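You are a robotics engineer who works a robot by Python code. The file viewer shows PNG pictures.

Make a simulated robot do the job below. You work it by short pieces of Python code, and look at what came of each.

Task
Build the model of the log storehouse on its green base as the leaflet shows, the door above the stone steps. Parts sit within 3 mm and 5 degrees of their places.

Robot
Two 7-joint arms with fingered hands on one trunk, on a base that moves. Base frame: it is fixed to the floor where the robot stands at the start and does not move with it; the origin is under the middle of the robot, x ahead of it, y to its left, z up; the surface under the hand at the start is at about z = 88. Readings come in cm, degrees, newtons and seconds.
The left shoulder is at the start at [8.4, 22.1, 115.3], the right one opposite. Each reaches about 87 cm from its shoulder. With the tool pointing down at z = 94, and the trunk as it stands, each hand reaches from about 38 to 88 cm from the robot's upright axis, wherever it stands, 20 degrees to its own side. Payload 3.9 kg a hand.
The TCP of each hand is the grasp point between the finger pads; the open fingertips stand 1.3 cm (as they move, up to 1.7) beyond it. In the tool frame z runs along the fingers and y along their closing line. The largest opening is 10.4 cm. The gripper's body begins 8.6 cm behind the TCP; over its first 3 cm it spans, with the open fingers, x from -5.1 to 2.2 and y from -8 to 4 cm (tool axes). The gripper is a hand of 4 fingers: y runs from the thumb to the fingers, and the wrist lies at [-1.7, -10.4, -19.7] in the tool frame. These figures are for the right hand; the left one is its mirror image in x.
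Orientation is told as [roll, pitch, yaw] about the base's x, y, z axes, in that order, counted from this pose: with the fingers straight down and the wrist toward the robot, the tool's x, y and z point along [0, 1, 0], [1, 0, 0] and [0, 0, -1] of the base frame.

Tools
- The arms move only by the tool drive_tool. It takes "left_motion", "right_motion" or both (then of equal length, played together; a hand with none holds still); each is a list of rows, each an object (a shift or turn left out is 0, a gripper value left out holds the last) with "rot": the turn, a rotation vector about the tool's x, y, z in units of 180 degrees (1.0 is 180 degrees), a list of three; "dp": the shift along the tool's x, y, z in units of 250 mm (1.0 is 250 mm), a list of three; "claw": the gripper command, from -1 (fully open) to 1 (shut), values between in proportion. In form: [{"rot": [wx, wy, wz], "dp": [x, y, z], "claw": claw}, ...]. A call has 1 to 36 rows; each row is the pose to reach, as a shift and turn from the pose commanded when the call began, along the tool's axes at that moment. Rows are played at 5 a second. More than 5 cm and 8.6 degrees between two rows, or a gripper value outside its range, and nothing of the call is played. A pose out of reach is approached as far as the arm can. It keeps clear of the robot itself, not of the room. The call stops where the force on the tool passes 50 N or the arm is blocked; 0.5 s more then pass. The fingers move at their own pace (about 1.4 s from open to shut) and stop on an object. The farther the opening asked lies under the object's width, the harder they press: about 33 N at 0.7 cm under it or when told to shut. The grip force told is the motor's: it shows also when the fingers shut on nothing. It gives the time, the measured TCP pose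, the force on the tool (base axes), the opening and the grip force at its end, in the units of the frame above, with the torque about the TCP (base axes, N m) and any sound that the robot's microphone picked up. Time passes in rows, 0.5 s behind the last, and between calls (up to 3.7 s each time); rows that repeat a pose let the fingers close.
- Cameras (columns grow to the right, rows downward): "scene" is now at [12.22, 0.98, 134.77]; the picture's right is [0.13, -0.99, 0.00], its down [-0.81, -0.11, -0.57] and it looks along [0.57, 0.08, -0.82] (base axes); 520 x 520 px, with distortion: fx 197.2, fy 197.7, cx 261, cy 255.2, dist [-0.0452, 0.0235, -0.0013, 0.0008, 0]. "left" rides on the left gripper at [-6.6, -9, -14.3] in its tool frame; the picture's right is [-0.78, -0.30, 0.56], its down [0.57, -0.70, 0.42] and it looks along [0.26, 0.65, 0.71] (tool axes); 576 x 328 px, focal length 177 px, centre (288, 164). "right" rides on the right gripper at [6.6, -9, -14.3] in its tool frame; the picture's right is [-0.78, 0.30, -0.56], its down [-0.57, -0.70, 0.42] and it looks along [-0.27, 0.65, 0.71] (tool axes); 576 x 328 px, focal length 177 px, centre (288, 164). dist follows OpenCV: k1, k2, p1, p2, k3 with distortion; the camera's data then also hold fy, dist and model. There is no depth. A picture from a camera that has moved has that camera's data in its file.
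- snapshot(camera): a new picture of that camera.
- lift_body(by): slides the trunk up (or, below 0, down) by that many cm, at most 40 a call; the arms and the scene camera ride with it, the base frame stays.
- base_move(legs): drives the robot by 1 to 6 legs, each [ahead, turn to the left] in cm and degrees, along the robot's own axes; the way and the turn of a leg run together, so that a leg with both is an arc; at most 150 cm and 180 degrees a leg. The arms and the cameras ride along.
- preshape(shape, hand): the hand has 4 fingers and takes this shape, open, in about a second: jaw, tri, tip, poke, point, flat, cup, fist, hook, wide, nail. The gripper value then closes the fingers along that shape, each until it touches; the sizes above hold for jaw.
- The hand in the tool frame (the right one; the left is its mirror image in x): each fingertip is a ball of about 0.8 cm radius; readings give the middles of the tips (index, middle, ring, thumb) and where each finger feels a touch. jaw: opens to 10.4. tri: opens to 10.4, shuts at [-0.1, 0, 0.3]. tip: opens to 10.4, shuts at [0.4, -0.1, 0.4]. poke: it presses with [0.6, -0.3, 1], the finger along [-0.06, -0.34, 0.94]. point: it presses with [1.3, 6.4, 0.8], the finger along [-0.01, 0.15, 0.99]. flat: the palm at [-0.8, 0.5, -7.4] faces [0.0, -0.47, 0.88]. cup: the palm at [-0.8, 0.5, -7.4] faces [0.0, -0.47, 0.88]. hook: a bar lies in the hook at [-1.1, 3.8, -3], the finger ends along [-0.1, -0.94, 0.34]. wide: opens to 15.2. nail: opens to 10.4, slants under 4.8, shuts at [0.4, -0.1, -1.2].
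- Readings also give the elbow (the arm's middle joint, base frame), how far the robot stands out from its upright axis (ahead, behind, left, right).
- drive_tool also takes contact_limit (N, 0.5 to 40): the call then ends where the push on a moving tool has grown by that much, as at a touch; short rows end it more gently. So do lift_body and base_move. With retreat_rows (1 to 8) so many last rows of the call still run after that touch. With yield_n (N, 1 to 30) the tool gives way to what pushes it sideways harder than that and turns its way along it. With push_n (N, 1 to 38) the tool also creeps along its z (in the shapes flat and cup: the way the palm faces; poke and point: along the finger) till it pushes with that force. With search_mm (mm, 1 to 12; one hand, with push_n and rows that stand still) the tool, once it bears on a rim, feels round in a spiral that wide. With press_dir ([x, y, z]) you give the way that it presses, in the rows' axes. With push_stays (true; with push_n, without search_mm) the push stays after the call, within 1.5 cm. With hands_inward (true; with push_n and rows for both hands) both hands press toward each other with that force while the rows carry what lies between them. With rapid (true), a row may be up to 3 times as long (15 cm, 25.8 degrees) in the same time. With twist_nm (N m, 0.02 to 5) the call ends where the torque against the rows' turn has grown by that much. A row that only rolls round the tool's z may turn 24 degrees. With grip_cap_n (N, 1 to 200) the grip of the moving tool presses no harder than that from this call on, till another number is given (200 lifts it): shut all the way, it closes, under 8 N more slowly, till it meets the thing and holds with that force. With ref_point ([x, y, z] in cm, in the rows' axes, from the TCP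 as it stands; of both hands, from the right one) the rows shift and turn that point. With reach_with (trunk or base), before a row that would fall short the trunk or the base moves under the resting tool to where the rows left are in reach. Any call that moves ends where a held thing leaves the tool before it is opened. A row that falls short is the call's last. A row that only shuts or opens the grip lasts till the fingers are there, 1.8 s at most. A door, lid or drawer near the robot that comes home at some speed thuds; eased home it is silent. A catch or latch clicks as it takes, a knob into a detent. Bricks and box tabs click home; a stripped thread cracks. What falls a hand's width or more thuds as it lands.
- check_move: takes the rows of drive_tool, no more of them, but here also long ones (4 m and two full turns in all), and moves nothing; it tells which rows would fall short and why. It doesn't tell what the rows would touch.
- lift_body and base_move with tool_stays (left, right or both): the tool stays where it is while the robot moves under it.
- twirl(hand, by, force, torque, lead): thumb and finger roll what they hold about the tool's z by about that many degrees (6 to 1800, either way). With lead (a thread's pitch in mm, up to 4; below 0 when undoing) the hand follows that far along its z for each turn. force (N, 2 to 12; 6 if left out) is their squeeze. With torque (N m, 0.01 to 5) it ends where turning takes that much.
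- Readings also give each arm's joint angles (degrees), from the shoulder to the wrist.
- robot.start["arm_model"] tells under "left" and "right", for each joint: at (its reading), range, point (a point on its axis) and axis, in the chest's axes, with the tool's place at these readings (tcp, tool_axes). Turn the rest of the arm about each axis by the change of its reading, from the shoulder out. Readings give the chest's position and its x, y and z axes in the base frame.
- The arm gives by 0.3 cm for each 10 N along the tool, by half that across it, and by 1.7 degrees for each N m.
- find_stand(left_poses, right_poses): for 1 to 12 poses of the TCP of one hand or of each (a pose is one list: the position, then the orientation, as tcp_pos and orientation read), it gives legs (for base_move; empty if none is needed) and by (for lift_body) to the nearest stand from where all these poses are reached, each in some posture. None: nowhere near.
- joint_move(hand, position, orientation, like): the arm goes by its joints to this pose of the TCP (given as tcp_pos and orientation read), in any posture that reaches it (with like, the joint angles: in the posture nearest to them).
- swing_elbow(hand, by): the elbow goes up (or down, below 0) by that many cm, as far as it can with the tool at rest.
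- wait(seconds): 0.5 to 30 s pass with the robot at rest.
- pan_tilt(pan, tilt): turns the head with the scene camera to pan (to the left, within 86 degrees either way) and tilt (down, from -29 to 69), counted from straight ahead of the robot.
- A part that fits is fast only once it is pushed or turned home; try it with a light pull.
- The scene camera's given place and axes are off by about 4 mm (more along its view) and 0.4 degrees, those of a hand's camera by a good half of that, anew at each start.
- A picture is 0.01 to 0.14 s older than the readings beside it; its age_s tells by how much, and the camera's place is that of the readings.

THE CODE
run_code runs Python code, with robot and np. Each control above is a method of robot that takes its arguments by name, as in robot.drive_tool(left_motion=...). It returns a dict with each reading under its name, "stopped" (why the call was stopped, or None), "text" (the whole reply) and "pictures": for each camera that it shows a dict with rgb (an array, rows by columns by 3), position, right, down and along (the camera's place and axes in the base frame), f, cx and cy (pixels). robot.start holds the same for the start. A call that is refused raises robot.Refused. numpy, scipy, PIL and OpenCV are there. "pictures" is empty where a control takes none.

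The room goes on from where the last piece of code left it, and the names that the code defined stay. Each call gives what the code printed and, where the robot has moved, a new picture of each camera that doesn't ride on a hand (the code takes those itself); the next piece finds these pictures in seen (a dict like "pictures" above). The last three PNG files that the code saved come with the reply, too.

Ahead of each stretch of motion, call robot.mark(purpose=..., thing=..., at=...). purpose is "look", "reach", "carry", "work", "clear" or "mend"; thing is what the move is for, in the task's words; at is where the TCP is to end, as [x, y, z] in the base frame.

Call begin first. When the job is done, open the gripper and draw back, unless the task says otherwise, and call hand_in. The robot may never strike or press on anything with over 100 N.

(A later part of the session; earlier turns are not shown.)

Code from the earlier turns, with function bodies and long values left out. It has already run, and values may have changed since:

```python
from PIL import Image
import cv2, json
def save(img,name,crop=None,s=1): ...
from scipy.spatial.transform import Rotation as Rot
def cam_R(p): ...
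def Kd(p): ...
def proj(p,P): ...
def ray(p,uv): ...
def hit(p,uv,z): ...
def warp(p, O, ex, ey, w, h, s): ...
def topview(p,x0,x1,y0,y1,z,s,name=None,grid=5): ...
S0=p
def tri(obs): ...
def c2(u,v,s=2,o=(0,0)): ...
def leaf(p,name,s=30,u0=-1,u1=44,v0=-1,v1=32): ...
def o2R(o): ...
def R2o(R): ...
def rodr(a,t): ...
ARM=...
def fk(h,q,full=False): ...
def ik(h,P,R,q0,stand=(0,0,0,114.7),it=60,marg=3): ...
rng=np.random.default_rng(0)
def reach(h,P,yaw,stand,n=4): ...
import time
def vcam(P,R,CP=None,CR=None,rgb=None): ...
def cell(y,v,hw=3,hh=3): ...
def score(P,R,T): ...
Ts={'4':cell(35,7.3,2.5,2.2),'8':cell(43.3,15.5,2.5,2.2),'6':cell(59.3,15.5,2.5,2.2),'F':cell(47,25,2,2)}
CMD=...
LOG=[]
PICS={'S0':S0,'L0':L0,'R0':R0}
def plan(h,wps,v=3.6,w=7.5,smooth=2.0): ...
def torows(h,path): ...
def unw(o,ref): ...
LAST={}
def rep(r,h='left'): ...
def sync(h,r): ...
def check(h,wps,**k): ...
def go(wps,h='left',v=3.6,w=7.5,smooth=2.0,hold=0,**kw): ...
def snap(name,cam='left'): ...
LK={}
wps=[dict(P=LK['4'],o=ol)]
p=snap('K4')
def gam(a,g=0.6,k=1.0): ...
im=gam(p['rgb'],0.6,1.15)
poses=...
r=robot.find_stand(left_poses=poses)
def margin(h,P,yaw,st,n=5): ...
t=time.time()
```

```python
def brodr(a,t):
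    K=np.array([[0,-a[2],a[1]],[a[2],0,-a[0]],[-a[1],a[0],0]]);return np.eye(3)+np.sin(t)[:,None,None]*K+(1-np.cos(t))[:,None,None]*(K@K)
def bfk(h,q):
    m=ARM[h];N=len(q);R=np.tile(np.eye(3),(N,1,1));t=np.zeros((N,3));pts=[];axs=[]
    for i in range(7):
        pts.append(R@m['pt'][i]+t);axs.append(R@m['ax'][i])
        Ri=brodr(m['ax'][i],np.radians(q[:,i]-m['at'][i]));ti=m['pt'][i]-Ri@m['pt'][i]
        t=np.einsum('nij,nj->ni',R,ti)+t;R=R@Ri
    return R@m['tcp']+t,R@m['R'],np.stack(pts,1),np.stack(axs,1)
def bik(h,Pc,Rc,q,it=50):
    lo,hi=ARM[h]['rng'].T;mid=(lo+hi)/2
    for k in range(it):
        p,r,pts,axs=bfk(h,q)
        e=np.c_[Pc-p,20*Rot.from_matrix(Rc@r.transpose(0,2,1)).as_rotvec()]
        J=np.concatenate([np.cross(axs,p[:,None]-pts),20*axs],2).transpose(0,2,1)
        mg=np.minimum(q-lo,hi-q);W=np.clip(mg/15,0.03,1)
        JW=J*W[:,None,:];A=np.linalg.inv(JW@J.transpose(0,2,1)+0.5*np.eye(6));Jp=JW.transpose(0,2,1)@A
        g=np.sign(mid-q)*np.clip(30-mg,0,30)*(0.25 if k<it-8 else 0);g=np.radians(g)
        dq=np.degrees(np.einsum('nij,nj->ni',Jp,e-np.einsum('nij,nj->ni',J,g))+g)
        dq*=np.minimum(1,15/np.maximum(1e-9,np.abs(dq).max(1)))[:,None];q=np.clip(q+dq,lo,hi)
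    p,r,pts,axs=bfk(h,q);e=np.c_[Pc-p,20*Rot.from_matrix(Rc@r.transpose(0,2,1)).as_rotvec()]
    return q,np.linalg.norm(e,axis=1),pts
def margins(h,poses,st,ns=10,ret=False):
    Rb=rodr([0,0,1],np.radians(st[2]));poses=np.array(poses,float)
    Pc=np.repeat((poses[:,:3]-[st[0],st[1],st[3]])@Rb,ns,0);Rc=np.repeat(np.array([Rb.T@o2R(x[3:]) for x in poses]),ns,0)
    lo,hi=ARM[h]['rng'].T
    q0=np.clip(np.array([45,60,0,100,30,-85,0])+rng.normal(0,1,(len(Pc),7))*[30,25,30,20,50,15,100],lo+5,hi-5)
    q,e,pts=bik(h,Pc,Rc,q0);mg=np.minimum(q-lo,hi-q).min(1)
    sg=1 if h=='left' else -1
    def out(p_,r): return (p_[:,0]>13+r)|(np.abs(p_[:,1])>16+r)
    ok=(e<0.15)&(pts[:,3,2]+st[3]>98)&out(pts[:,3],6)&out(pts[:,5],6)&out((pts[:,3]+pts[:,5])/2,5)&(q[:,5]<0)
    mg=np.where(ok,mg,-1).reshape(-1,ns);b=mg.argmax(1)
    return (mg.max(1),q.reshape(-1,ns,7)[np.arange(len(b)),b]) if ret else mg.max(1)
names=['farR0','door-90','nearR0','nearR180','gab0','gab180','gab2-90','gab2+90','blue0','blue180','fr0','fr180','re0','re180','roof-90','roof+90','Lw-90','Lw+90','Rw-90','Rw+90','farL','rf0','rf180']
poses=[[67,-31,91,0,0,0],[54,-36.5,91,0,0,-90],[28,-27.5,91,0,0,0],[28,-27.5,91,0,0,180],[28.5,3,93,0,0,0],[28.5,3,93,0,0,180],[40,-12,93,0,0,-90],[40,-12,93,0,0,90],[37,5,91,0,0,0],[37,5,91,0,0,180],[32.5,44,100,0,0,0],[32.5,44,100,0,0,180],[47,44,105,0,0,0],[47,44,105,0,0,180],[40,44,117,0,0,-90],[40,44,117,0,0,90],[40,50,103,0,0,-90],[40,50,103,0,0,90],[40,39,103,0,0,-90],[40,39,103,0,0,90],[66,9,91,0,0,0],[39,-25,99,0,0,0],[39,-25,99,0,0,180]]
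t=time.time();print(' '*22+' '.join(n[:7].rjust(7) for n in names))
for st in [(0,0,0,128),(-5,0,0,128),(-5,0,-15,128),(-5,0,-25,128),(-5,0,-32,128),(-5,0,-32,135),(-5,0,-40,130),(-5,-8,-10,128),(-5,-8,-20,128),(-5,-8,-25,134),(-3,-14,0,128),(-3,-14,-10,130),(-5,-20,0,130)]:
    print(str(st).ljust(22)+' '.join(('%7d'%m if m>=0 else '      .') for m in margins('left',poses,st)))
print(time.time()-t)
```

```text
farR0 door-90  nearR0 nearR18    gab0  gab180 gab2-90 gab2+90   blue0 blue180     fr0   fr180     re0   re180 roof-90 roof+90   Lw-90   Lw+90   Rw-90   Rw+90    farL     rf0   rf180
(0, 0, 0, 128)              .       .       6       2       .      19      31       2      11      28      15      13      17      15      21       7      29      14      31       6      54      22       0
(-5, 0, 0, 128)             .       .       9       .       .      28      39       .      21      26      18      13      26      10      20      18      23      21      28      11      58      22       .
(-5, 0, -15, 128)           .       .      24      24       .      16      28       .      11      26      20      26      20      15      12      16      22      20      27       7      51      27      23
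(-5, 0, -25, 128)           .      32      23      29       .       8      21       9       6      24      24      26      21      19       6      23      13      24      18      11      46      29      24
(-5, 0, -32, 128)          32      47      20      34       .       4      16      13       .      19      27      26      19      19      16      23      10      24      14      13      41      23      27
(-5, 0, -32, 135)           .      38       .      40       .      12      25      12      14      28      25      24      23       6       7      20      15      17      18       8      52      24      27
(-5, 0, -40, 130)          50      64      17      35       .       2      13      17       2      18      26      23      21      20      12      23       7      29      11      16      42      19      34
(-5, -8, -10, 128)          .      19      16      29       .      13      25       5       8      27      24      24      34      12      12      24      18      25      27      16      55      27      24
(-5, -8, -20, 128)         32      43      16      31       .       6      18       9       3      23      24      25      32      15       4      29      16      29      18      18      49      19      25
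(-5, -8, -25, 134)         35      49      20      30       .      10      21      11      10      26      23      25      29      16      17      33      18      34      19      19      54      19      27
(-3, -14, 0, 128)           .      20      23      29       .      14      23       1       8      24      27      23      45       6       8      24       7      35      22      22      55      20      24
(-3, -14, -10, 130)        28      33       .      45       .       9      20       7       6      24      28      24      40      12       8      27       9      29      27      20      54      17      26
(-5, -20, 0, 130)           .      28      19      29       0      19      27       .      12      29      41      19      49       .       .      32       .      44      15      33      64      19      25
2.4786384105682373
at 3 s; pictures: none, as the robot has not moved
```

```python
print(hit(S0,[(400,172),(505,375)],0),hit(S0,[(410,105),(470,150)],90))
def resample(pa,n,x0):
    X=np.r_[[x0],pa];t=np.linspace(0,1,len(X));tt=np.linspace(0,1,n+1)[1:]
    return np.stack([np.interp(tt,t,X[:,j]) for j in range(7)],1)
pl=plan('left',[dict(P=[46,37,111],o=[0,0,32])]);pr=plan('right',[dict(P=[45,-33,115],o=[0,0,0])])
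n=max(len(pl),len(pr))
pl=resample(pl,n,np.r_[CMD['left']['P'],CMD['left']['o'],-1]);pr=resample(pr,n,np.r_[CMD['right']['P'],CMD['right']['o'],-1])
print([round(float(score(x[:3],o2R(x[3:6]),Ts['4'])[1]),1) for x in pl])
print(robot.check_move(left_motion=torows('left',pl),right_motion=torows('right',pr))['text'])
```

```text
[[ 247.56 -136.31    0.  ]
 [  39.17 -139.29    0.  ]] [[164.29 -69.6   90.  ]
 [111.79 -79.79  90.  ]]
[3.6, 4.0, 4.6, 5.2, 5.8, 6.5, 7.2, 7.8, 8.0]
every row is in reach
left fingertips at the last pose, as now bent (base frame): [[51.7, 39.1, 110.7], [50.6, 41.1, 110.6], [49.3, 43.2, 111.0], [41.0, 33.9, 110.9]]
right fingertips at the last pose, as now bent (base frame): [[50.9, -31.8, 114.6], [51.0, -34.1, 114.5], [50.9, -36.5, 114.9], [39.0, -33.0, 114.8]]
at 3 s; pictures: scene
```

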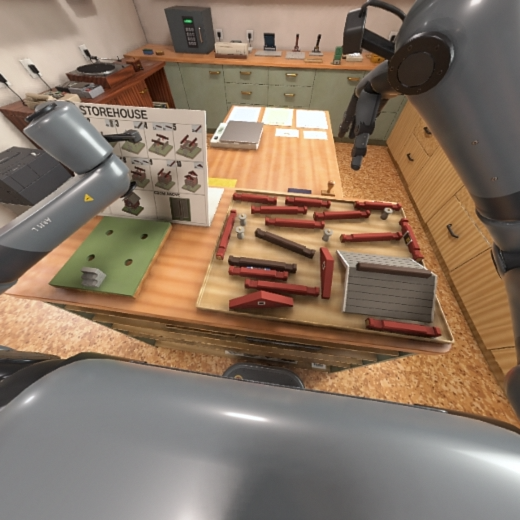

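```python
robot.mark(purpose='reach',thing='first stone post (hand off the leaflet, right hand aside)',at=[46,37,111])
r=robot.drive_tool(left_motion=torows('left',pl),right_motion=torows('right',pr))
for h,pa in(('left',pl),('right',pr)):
    CMD[h].update(P=pa[-1,:3].copy(),o=pa[-1,3:6].copy());rep(r,h)
    LOG.append((h,CMD[h]['P'].copy(),CMD[h]['o'].copy(),{k:v for k,v in r.items() if k!='pictures'}))
p=snap('L1');save(p['rgb'],'a.png',None,2);q=snap('R1','right');save(q['rgb'],'b.png',None,2);snap('S1','scene')
for n in('K4','L1'):
    p=PICS[n];Rr=o2R(p['read']['left_orientation']);print(Rr.T@(p['position']-p['read']['left_tcp_pos']),(cam_R(p)@Rr).round(4).tolist())
    Rr=o2R(p['cmdo']);print('cmd',Rr.T@(p['position']-p['cmdP']),(cam_R(p)@Rr).round(4).tolist())
print(r['text'])
```

```text
t 5.0 stop: None | P [45.98, 37.04, 111.17] o [-0.1, -0.1, 32.1] | cmd [ 46.  37. 111.] [ 0.  0. 32.] | F [-0.6, -0.7, -0.3] w 10.35 gf 0.1 q [14, 76, 16, 136, 62, -110, 68] chest z 114.96
    left joints allow a turn about the tool's z of [150.0, -30.0]
    right joints allow a turn about the tool's z of [40.0, -120.0]
t 5.0 stop: None | P [44.8, -33.1, 115.0] o [0.0, -0.2, -0.1] | cmd [ 45. -33. 115.] [0. 0. 0.] | F [0.5, -0.4, -0.2] w 10.37 gf 0.1 q [13, 78, 27, 135, 82, -100, 42] chest z 114.96
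    left joints allow a turn about the tool's z of [150.0, -30.0]
    right joints allow a turn about the tool's z of [40.0, -120.0]
[ -6.74  -9.23 -14.2 ] [[-0.774, -0.295, 0.5601], [0.5738, -0.7008, 0.4238], [0.2674, 0.6495, 0.7117]]
cmd [ -6.52  -9.3  -14.11] [[-0.7762, -0.2961, 0.5566], [0.5728, -0.7, 0.4265], [0.2633, 0.6499, 0.7129]]
[ -6.74  -9.13 -14.11] [[-0.7753, -0.2951, 0.5584], [0.5719, -0.7032, 0.4225], [0.268, 0.6469, 0.7139]]
cmd [ -6.68  -9.14 -14.28] [[-0.7768, -0.2928, 0.5576], [0.57, -0.7034, 0.4247], [0.2679, 0.6477, 0.7132]]
time: 5.0
left_tcp_pos: [45.98, 37.04, 111.17]
left_orientation: [-0.1, -0.1, 32.1]
left_wrist_force: [-0.6, -0.7, -0.3]
left_torque: [-0.02, -0.02, -0.03]
left_grip_width: 10.35
left_finger_force: 0.1
left_shape: jaw
left_fingertips: [[-1.3, 5.92, 0.29], [1.07, 5.95, 0.38], [3.46, 5.97, 0.04], [-0.03, -5.95, 0.14]]
left_joint angles: [13.9, 76.2, 15.7, 135.9, 62.5, -110.4, 67.8]
left_elbow: [13.64, 50.0, 110.21]
right_tcp_pos: [44.8, -33.1, 115.0]
right_orientation: [0.0, -0.2, -0.1]
right_wrist_force: [0.5, -0.4, -0.2]
right_torque: [-0.02, 0.01, -0.03]
right_grip_width: 10.37
right_finger_force: 0.1
right_shape: jaw
right_fingertips: [[1.2, 5.91, 0.26], [-1.07, 6.06, 0.38], [-3.51, 5.99, -0.03], [0.02, -6.01, 0.12]]
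right_joint angles: [13.4, 78.2, 26.9, 134.6, 82.3, -100.4, 42.1]
right_elbow: [12.8, -50.55, 111.25]
left joints allow a turn about the tool's z of: [150.0, -30.0]
right joints allow a turn about the tool's z of: [40.0, -120.0]
trunk travel left (down, up): [-60.0, 34.0]
robot x, y, heading: [0.04, -0.28, -0.1]
stands out: [52.9, 23.5, 57.9, 58.1]
chest position: [0.02, 0.03, 114.96]
chest axes: [[1.0, 0.0001, 0.0002], [-0.0001, 1.0, 0.0], [-0.0002, 0.0, 1.0]]
head pan, tilt: [7.6, 55.2]
at 5 s; pictures: scene, a.png, b.png
```

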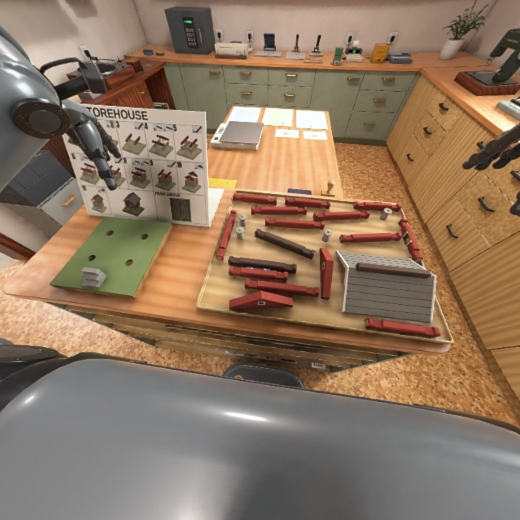

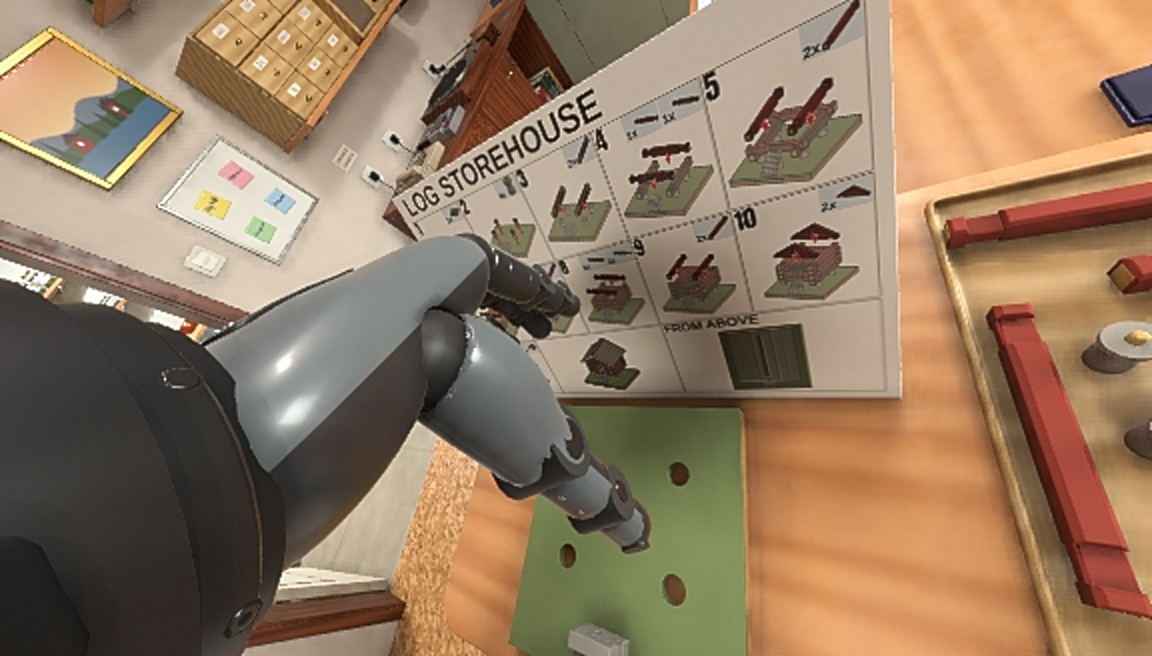

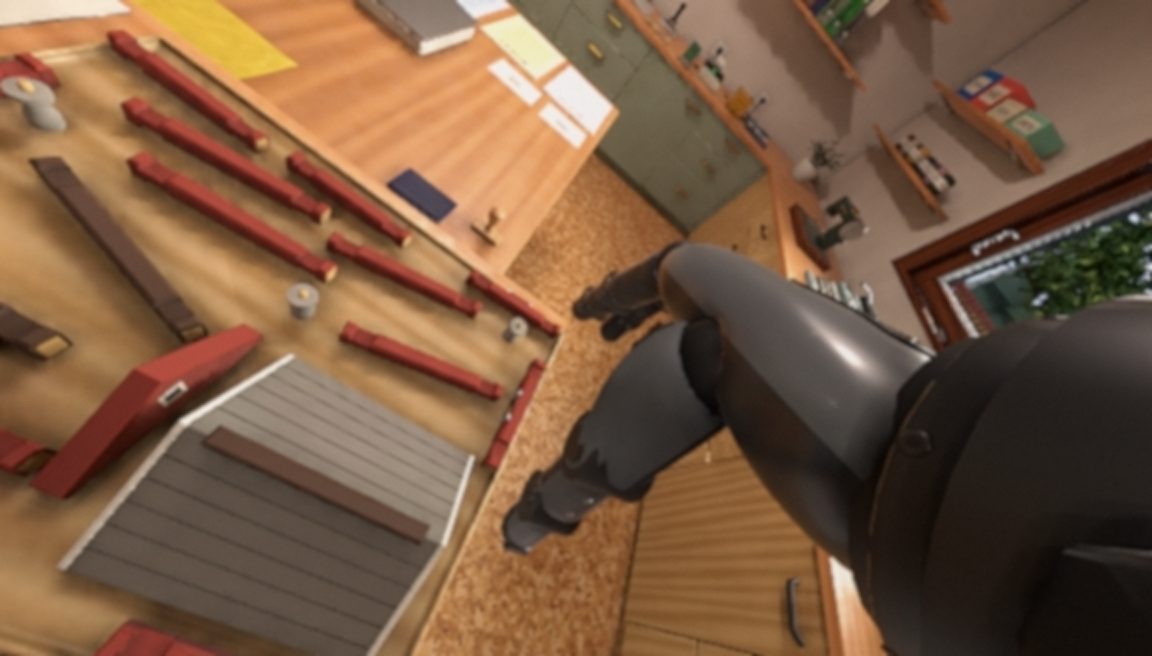

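```python
robot.mark(purpose='reach',thing='first stone post (take the working stand)',at=[54,7,124])
r=robot.lift_body(by=13);print(r['stopped'],r['left_tcp_pos'],r['chest position'])
r=robot.base_move(legs=[[-4.5,0],[0,-32]]);print(r['text'])
for h in CMD: sync(h,r)
LAST['r']=r
p=snap('L2');save(p['rgb'],'a.png',None,2);snap('S2','scene');q=snap('R2','right');save(q['rgb'],'b.png',None,2)
```

```text
None [46.07, 37.09, 123.96] [0.03, 0.06, 127.91]
time: 13.5
left_tcp_pos: [52.19, 16.87, 124.01]
left_orientation: [-0.1, -0.1, 9.9]
left_wrist_force: [-0.1, 0.6, -0.2]
left_torque: [-0.02, -0.04, 0.0]
left_grip_width: 10.35
left_finger_force: 0.2
left_shape: jaw
left_fingertips: [[-1.3, 5.92, 0.29], [1.07, 5.95, 0.38], [3.46, 5.97, 0.04], [-0.03, -5.95, 0.14]]
left_joint angles: [14.0, 76.6, 15.5, 135.8, 62.7, -110.1, 67.9]
left_elbow: [26.81, 41.31, 123.0]
right_tcp_pos: [24.52, -47.59, 127.94]
right_orientation: [-0.1, 0.0, -22.3]
right_wrist_force: [-1.7, -0.2, 0.1]
right_torque: [-0.01, -0.01, 0.01]
right_grip_width: 10.37
right_finger_force: 0.0
right_shape: jaw
right_fingertips: [[1.2, 5.91, 0.26], [-1.07, 6.06, 0.38], [-3.51, 5.99, -0.03], [0.02, -6.01, 0.12]]
right_joint angles: [13.8, 78.3, 26.6, 134.5, 82.3, -100.5, 42.2]
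right_elbow: [-11.68, -51.84, 124.26]
trunk travel left (down, up): [-73.1, 20.9]
robot x, y, heading: [-4.49, -0.12, -22.1]
stands out: [53.0, 24.3, 57.9, 58.1]
chest position: [-4.43, 0.05, 127.89]
chest axes: [[0.9254, -0.379, -0.0001], [0.379, 0.9254, 0.0], [0.0001, 0.0, 1.0]]
head pan, tilt: [7.6, 55.2]
stops so far: 1
stopped in leg 2: the robot was blocked (the scanner: something stands in the base's way); the commanded pose is now the measured one
at 14 s; pictures: scene, a.png, b.png
```

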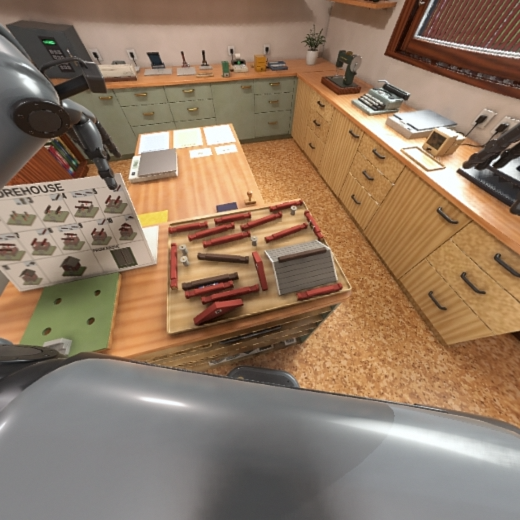

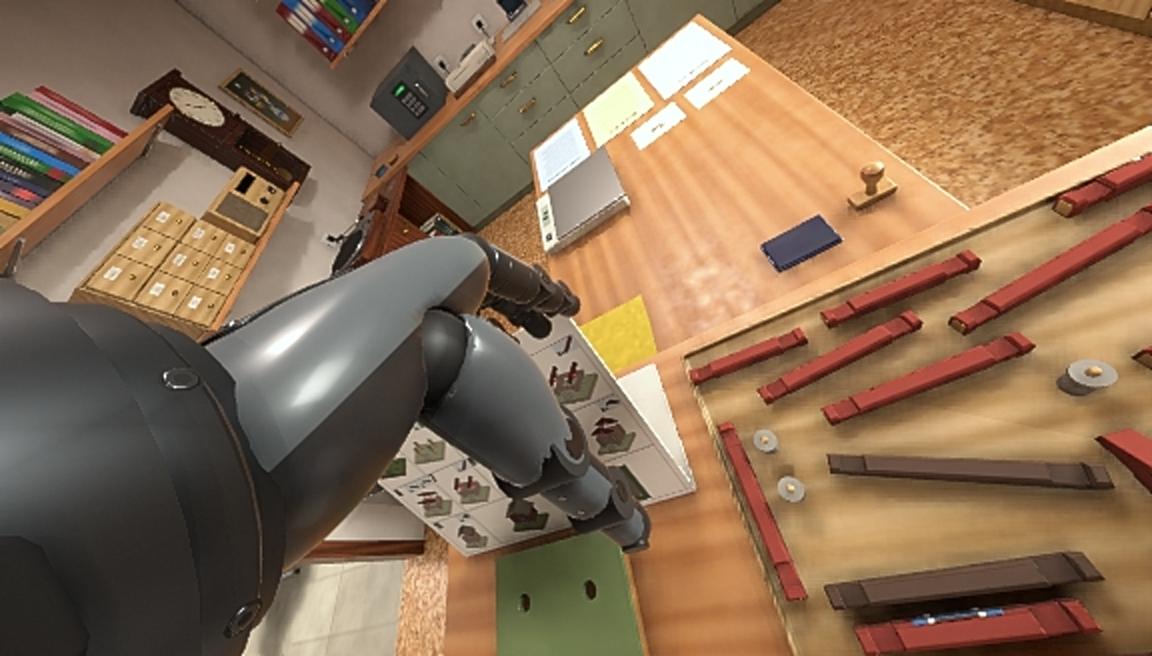

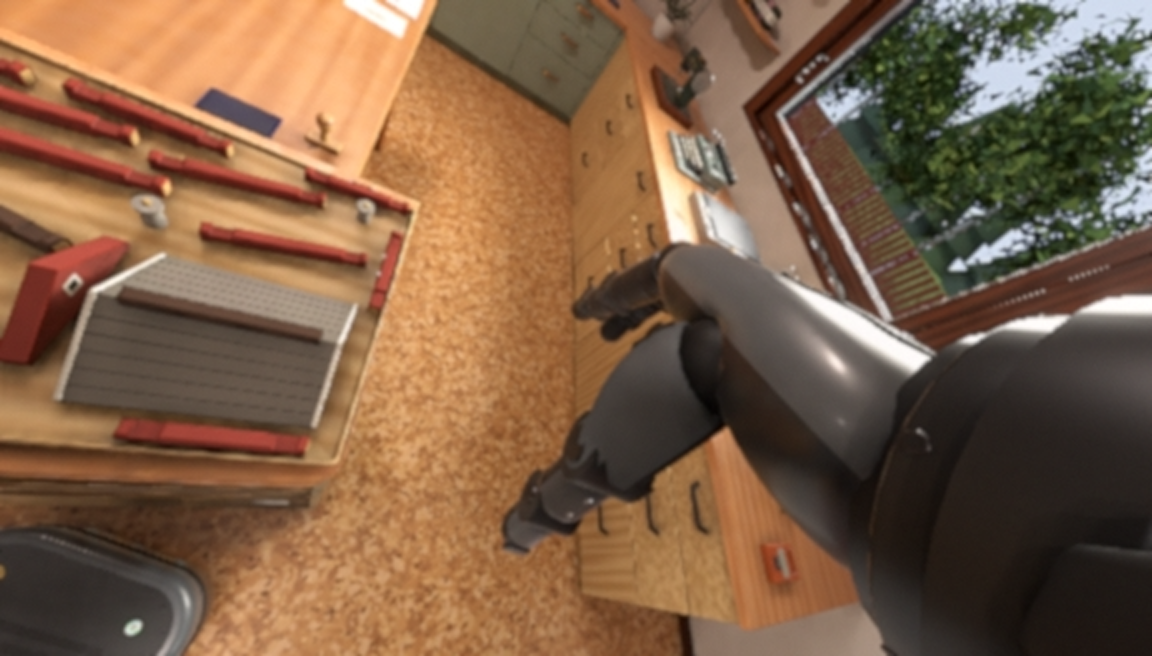

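```python
q=PICS['R2']
save(gam(q['rgb'],0.6),'a.png',(0,215,200,328),6)
for z in(10,20,30,40):print(z,hit(q,[(30,264),(60,272),(100,290),(102,305)],z)[:,:2].round(1).tolist())
print('desk foot',hit(q,[(60,252),(150,252)],0))
print(' '*22+' '.join(n[:7].rjust(7) for n in names))
for st in [(-4.5,0,-22,128),(-4.5,0,-22,118),(-6.8,0.9,-34,128),(-6.8,0.9,-37,128),(-8,1.4,-38,128),(-6.8,0.9,-34,122)]:
    print(str(st).ljust(22)+' '.join(('%7d'%m if m>=0 else '      .') for m in margins('left',poses,st,14)))
```

```text
10 [[21.8, 4.7], [18.6, -5.3], [11.0, -21.3], [5.1, -24.2]]
20 [[21.6, 1.5], [18.6, -7.8], [11.5, -22.6], [6.2, -25.2]]
30 [[21.3, -1.7], [18.6, -10.3], [12.1, -23.8], [7.2, -26.3]]
40 [[21.1, -5.0], [18.6, -12.7], [12.7, -25.1], [8.2, -27.3]]
desk foot [[ 27.08   0.76   0.  ]
 [ 27.7  -35.39   0.  ]]
                        farR0 door-90  nearR0 nearR18    gab0  gab180 gab2-90 gab2+90   blue0 blue180     fr0   fr180     re0   re180 roof-90 roof+90   Lw-90   Lw+90   Rw-90   Rw+90    farL     rf0   rf180
(-4.5, 0, -22, 128)         .      25      23      28       .       9      23       8       6      25      23      26      22      18      20      23      16      23      20       4      47      23      27
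(-4.5, 0, -22, 118)         .      36      25      28       .       3      12       8       .      18      21      26      28      13       9      28      18      27      18      15      37      27      24
(-6.8, 0.9, -34, 128)      18      47      21      29       .       6      18      11       4      22       5      26      25       2      17      25      16      27      16      14      45      23      30
(-6.8, 0.9, -37, 128)      33      49      21      29       .       5      17      12       .      21      26      25      25      19       0      25      16      27      12      17      44      20      25
(-8, 1.4, -38, 128)        25      54      21      28       .       7      18      10       3      23      27      25      23      18       0      27       9      33      15      18      45      24      25
(-6.8, 0.9, -34, 122)      35      55      22      29       .      10      11      10       .      18       2      27      27      17      10      29      17      28      10      17      38      22      24
at 14 s; pictures: a.png
```

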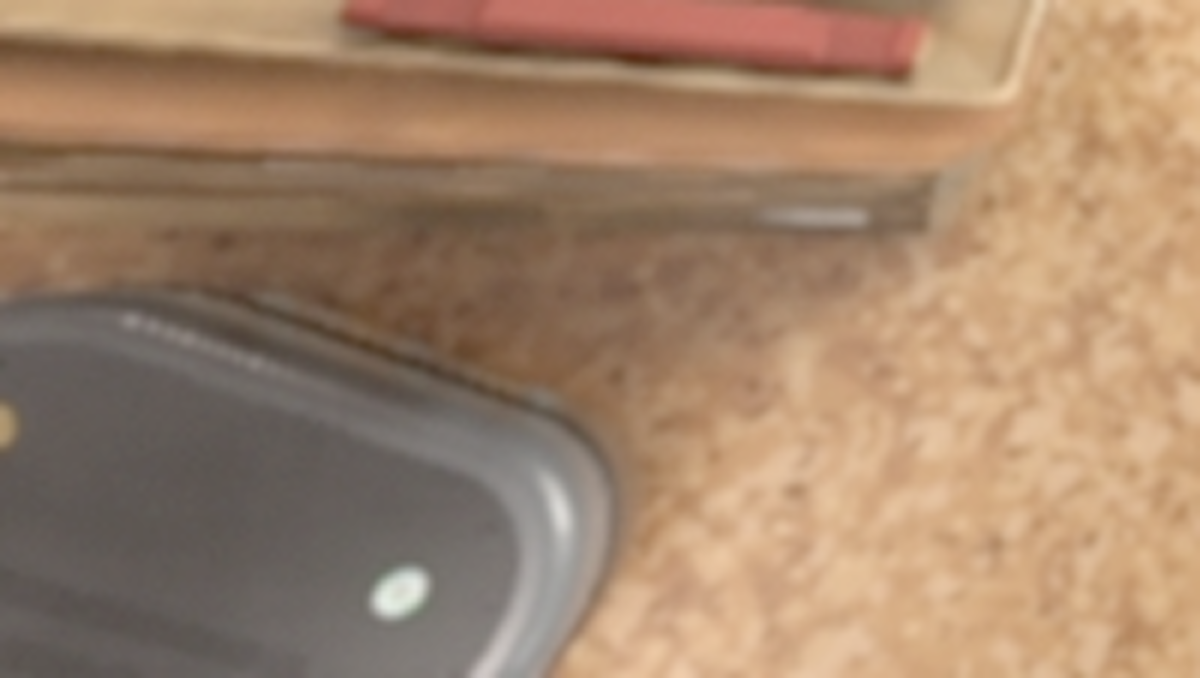

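```python
robot.mark(purpose='reach',thing='first stone post (take the working stand)',at=[52,3.5,124])
r=robot.base_move(legs=[[-2.5,0],[0,-14]]);print(r['text'])
for h in CMD: sync(h,r)
LAST['r']=r
p=snap('L3');save(p['rgb'],'a.png',None,2);snap('S3','scene');q=snap('R3','right');save(q['rgb'],'b.png',None,2)
```

```text
time: 15.8
left_tcp_pos: [52.29, 3.84, 123.96]
left_orientation: [-0.1, -0.1, -3.9]
left_wrist_force: [0.3, -0.4, 0.2]
left_torque: [0.01, 0.0, -0.04]
left_grip_width: 10.35
left_finger_force: 0.0
left_shape: jaw
left_fingertips: [[-1.3, 5.92, 0.29], [1.07, 5.95, 0.38], [3.46, 5.97, 0.04], [-0.03, -5.95, 0.14]]
left_joint angles: [14.0, 76.6, 15.6, 135.8, 62.8, -110.2, 67.9]
left_elbow: [33.66, 33.83, 123.06]
right_tcp_pos: [10.14, -52.19, 127.98]
right_orientation: [-0.1, 0.0, -36.0]
right_wrist_force: [0.1, -0.4, 0.9]
right_torque: [0.0, -0.03, 0.0]
right_grip_width: 10.37
right_finger_force: 0.1
right_shape: jaw
right_fingertips: [[1.2, 5.91, 0.26], [-1.07, 6.06, 0.38], [-3.51, 5.99, -0.03], [0.02, -6.01, 0.12]]
right_joint angles: [13.8, 78.3, 26.6, 134.5, 82.4, -100.6, 42.2]
right_elbow: [-26.11, -47.94, 124.09]
trunk travel left (down, up): [-73.1, 20.9]
robot x, y, heading: [-6.87, 1.02, -35.7]
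stands out: [53.0, 23.7, 57.9, 58.1]
chest position: [-6.76, 0.93, 127.98]
chest axes: [[0.8096, -0.587, -0.0006], [0.587, 0.8096, -0.0003], [0.0006, -0.0001, 1.0]]
head pan, tilt: [7.6, 55.2]
stops so far: 1
at 16 s; pictures: scene, a.png, b.png
```

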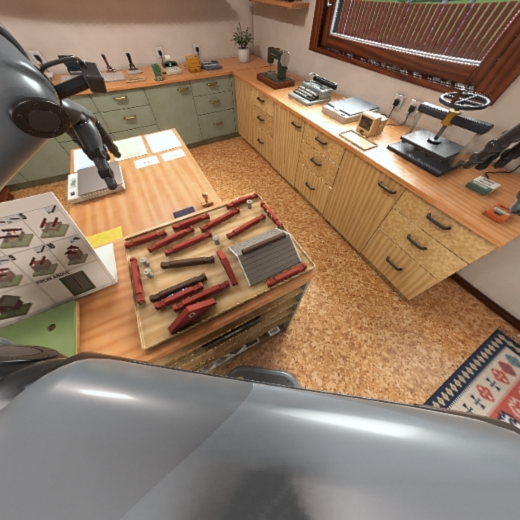

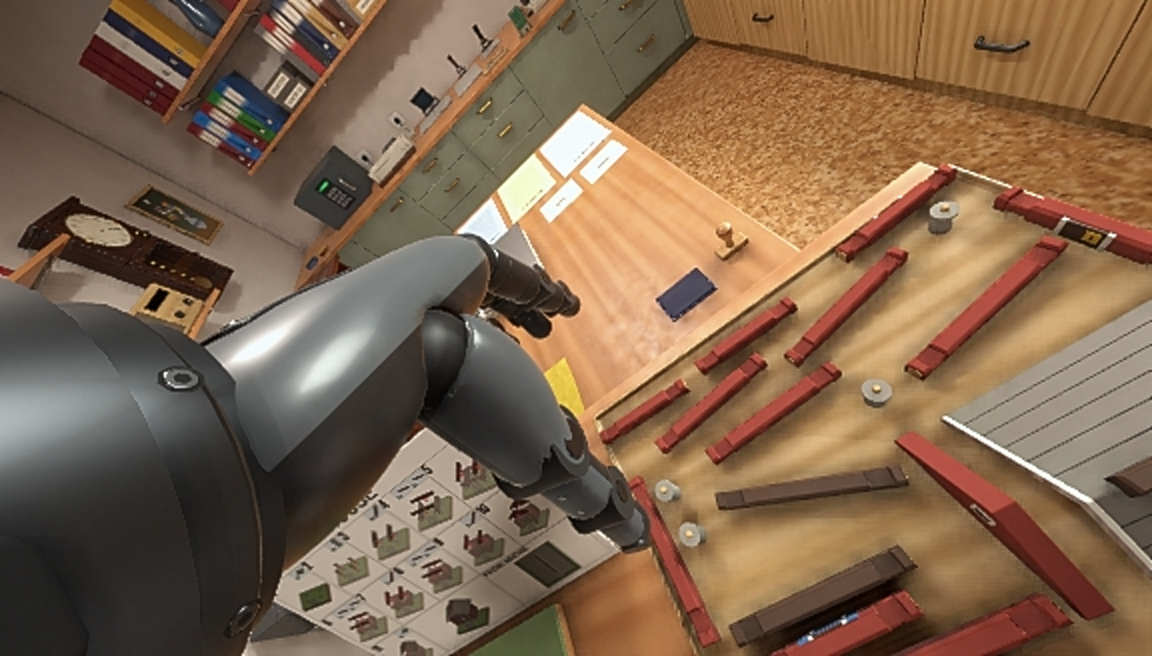

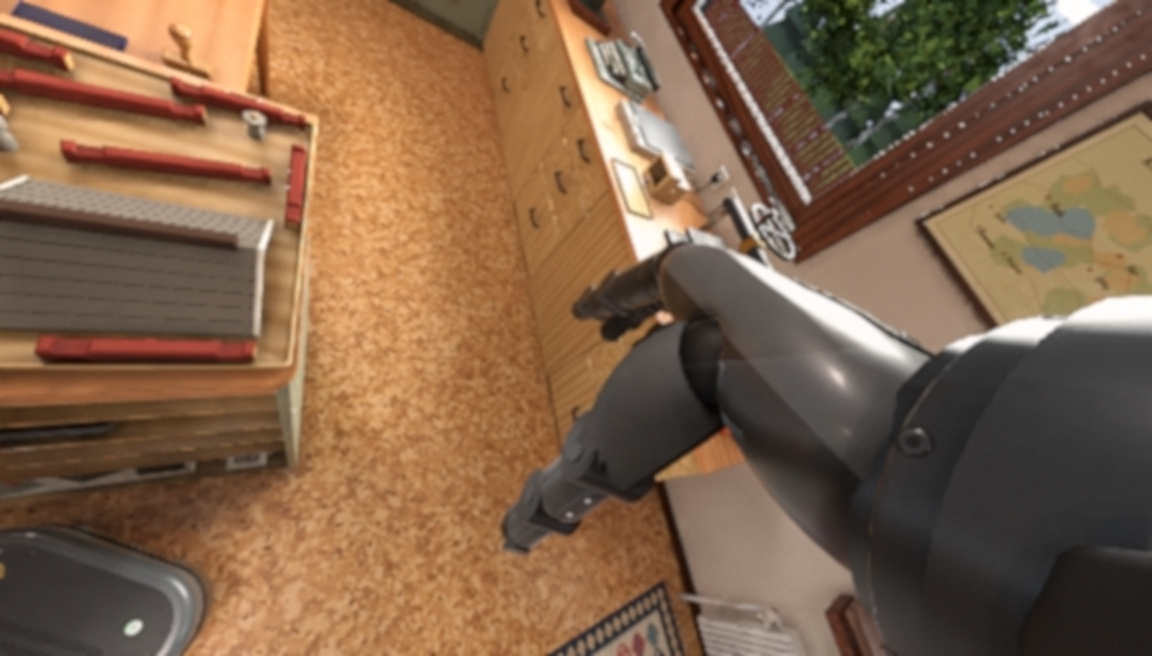

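```python
def zoom(p,crop,s,name,g=0.75,segs=None,pts=None,tick=10):
    a=gam(p['rgb'],g)[crop[1]:crop[3],crop[0]:crop[2]]
    a=cv2.resize(np.ascontiguousarray(a),None,fx=s,fy=s,interpolation=cv2.INTER_CUBIC)
    f=lambda uv:tuple(int(round(t*16)) for t in((np.array(uv)-crop[:2]+.5)*s-.5))
    if segs is not None:
        for sg in segs: cv2.line(a,f(sg[0]),f(sg[1]),(0,255,255) if len(sg)<3 else sg[2],1,cv2.LINE_AA,4)
    if pts is not None:
        for uv in pts: cv2.circle(a,f(uv),40,(0,0,255),1,cv2.LINE_AA,4)
    if tick:
        for u in range(-(-crop[0]//tick)*tick,crop[2],tick):
            x=int((u-crop[0]+.5)*s);cv2.line(a,(x,0),(x,8),(255,255,0),1);cv2.putText(a,str(u),(x-12,20),0,0.4,(255,255,0),1)
        for v in range(-(-crop[1]//tick)*tick,crop[3],tick):
            y=int((v-crop[1]+.5)*s);cv2.line(a,(0,y),(8,y),(255,255,0),1);cv2.putText(a,str(v),(10,y+4),0,0.4,(255,255,0),1)
    if name:Image.fromarray(a).save(name)
    return a
zoom(PICS['L1'],(460,95,576,235),9,'a.png');zoom(PICS['L2'],(400,260,560,328),9,'b.png');zoom(PICS['L2'],(460,75,576,210),9,'c.png');
```

```text
at 16 s; pictures: a.png, b.png, c.png
```

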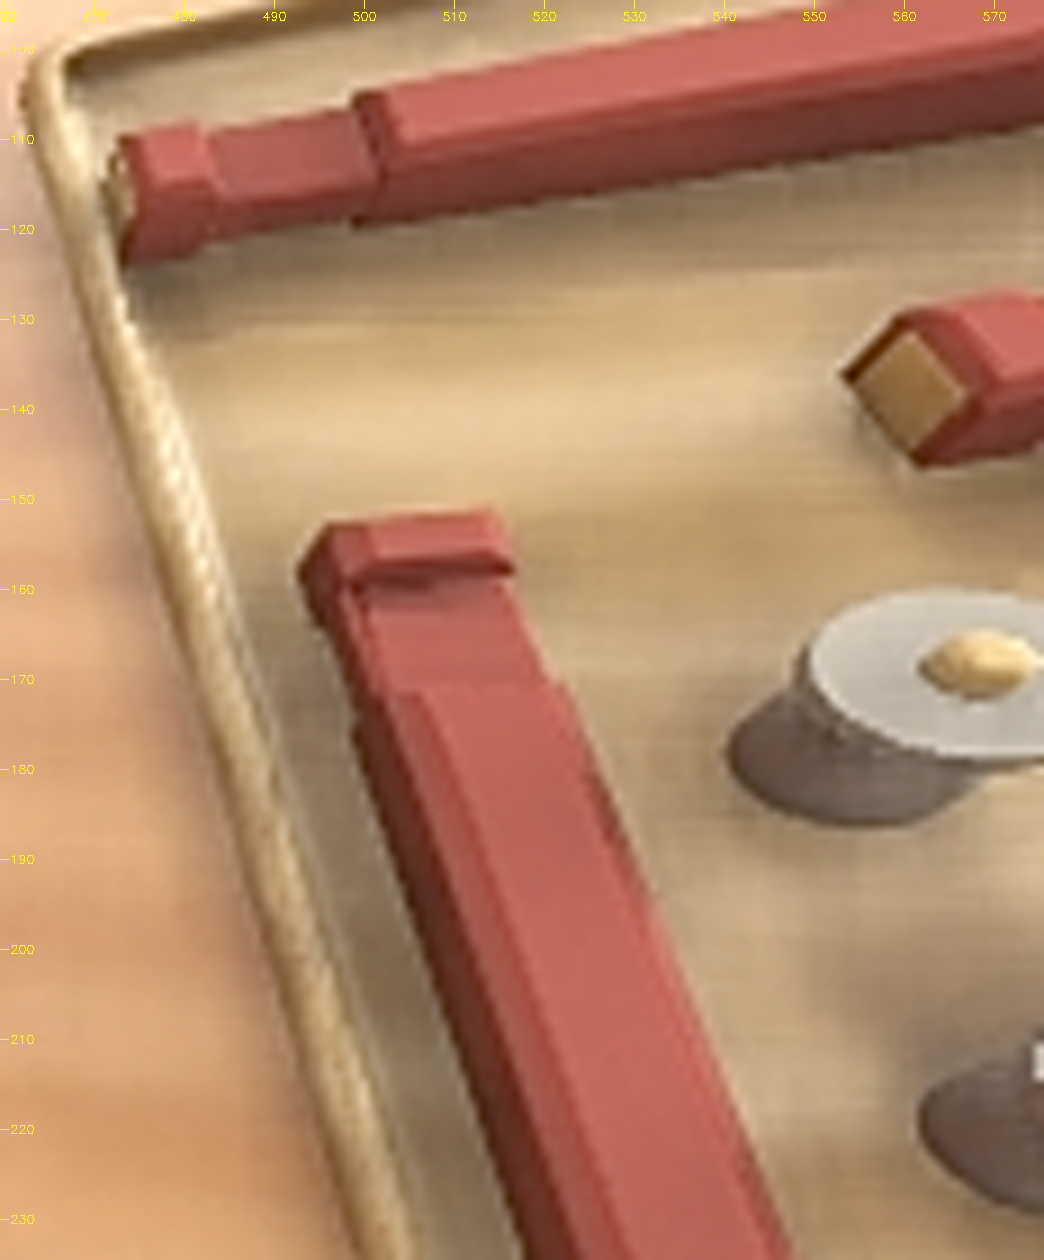

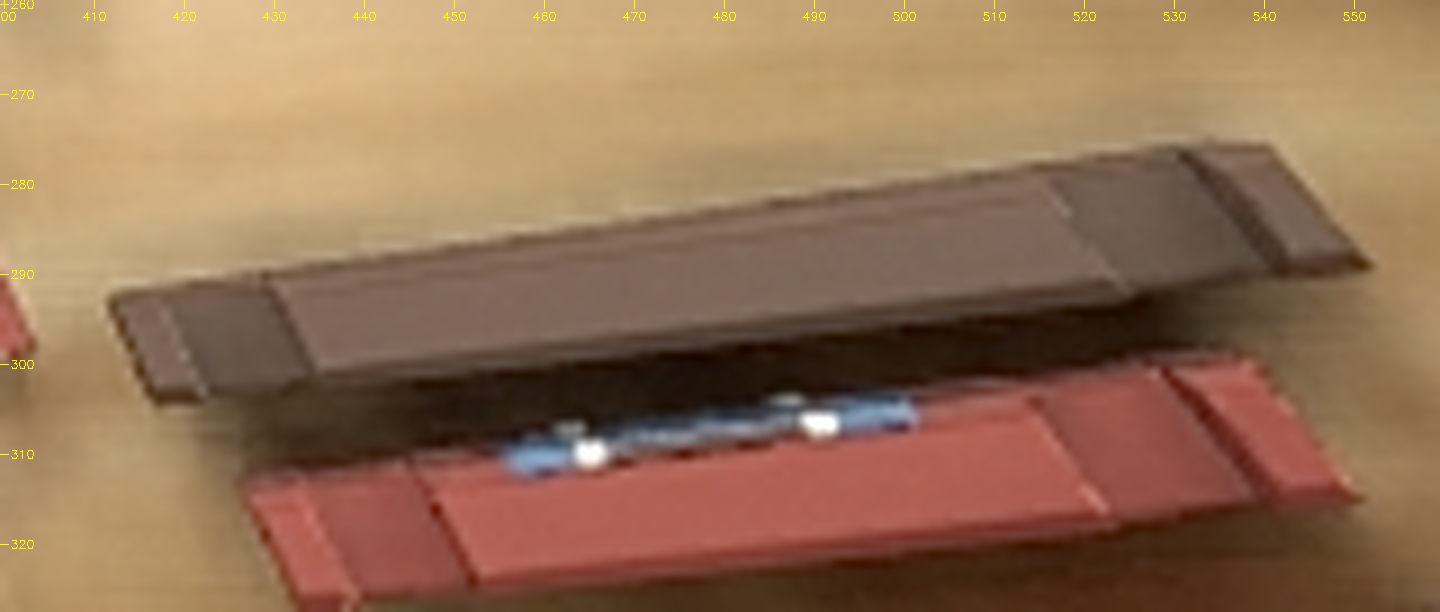

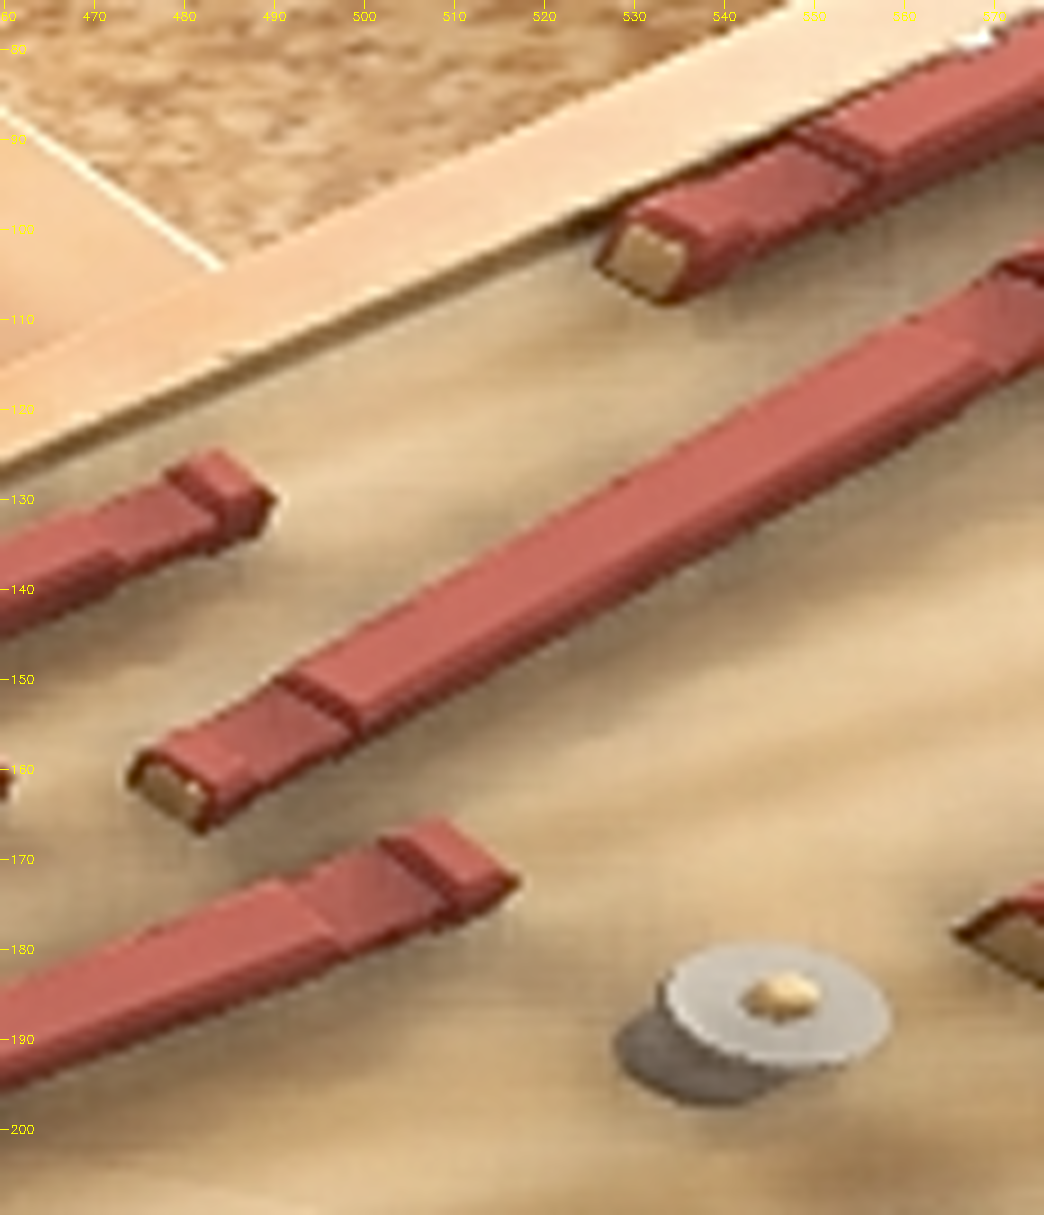

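```python
import os; print(os.cpu_count())
P_=PICS
def blob(p,uv,r=4):
    a=p['rgb'].astype(float);u,v=int(round(uv[0])),int(round(uv[1]));w=a[v-r:v+r+1,u-r:u+r+1]
    yy,xx=np.mgrid[-r:r+1,-r:r+1];s=np.clip(w[...,0]-w[...,2]-25,0,None)*(xx**2+yy**2<=r*r)
    return (u+(s*xx).sum()/s.sum(),v+(s*yy).sum()/s.sum())
for nm,ob in dict(p1=[('L0',(937,374),3),('L2',(791,488),3),('L3',(689,534),3)],p2=[('L0',(882,331),3),('L1',(1137,337),7),('L2',(765,441),3),('L3',(664,490),3)],p3=[('L2',(1093,371),5),('L3',(876,391),3)]).items():
    o=[(P_[n],blob(P_[n],c2(*uv),r)) for n,uv,r in ob];print(nm,tri(o))
print('RR',tri([(P_['L0'],c2(698,563)),(P_['L1'],c2(679,474)),(P_['L2'],c2(590,590))]))
print('RL',tri([(P_['L0'],c2(612,603)),(P_['L2'],c2(523,603))]))
print('leaf BR',tri([(P_['L0'],c2(803,417)),(P_['L1'],c2(901,398)),(P_['L2'],c2(694,491))]))
topview(P_['L3'],25,75,-42,20,90.5,20,'a.png');topview(P_['L1'],24,54,28,60,90.5,30,'b.png');topview(P_['S1'],22,75,-42,60,90.5,13,'c.png');
```

```text
2
p1 (array([49.52, 11.49, 92.8 ]), [0.13, 0.16, 0.06])
p2 (array([54.86, 11.71, 92.63]), [0.16, 0.15, 0.1, 0.08])
p3 (array([ 51.99, -13.25,  93.47]), [0.13, 0.13])
RR (array([44.63, 39.15, 90.09]), [0.09, 0.06, 0.06])
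RL (array([44.61, 49.61, 91.13]), [0.14, 0.14])
leaf BR (array([52.32, 22.09, 89.24]), [0.2, 0.12, 0.18])
at 16 s; pictures: a.png, b.png, c.png
```

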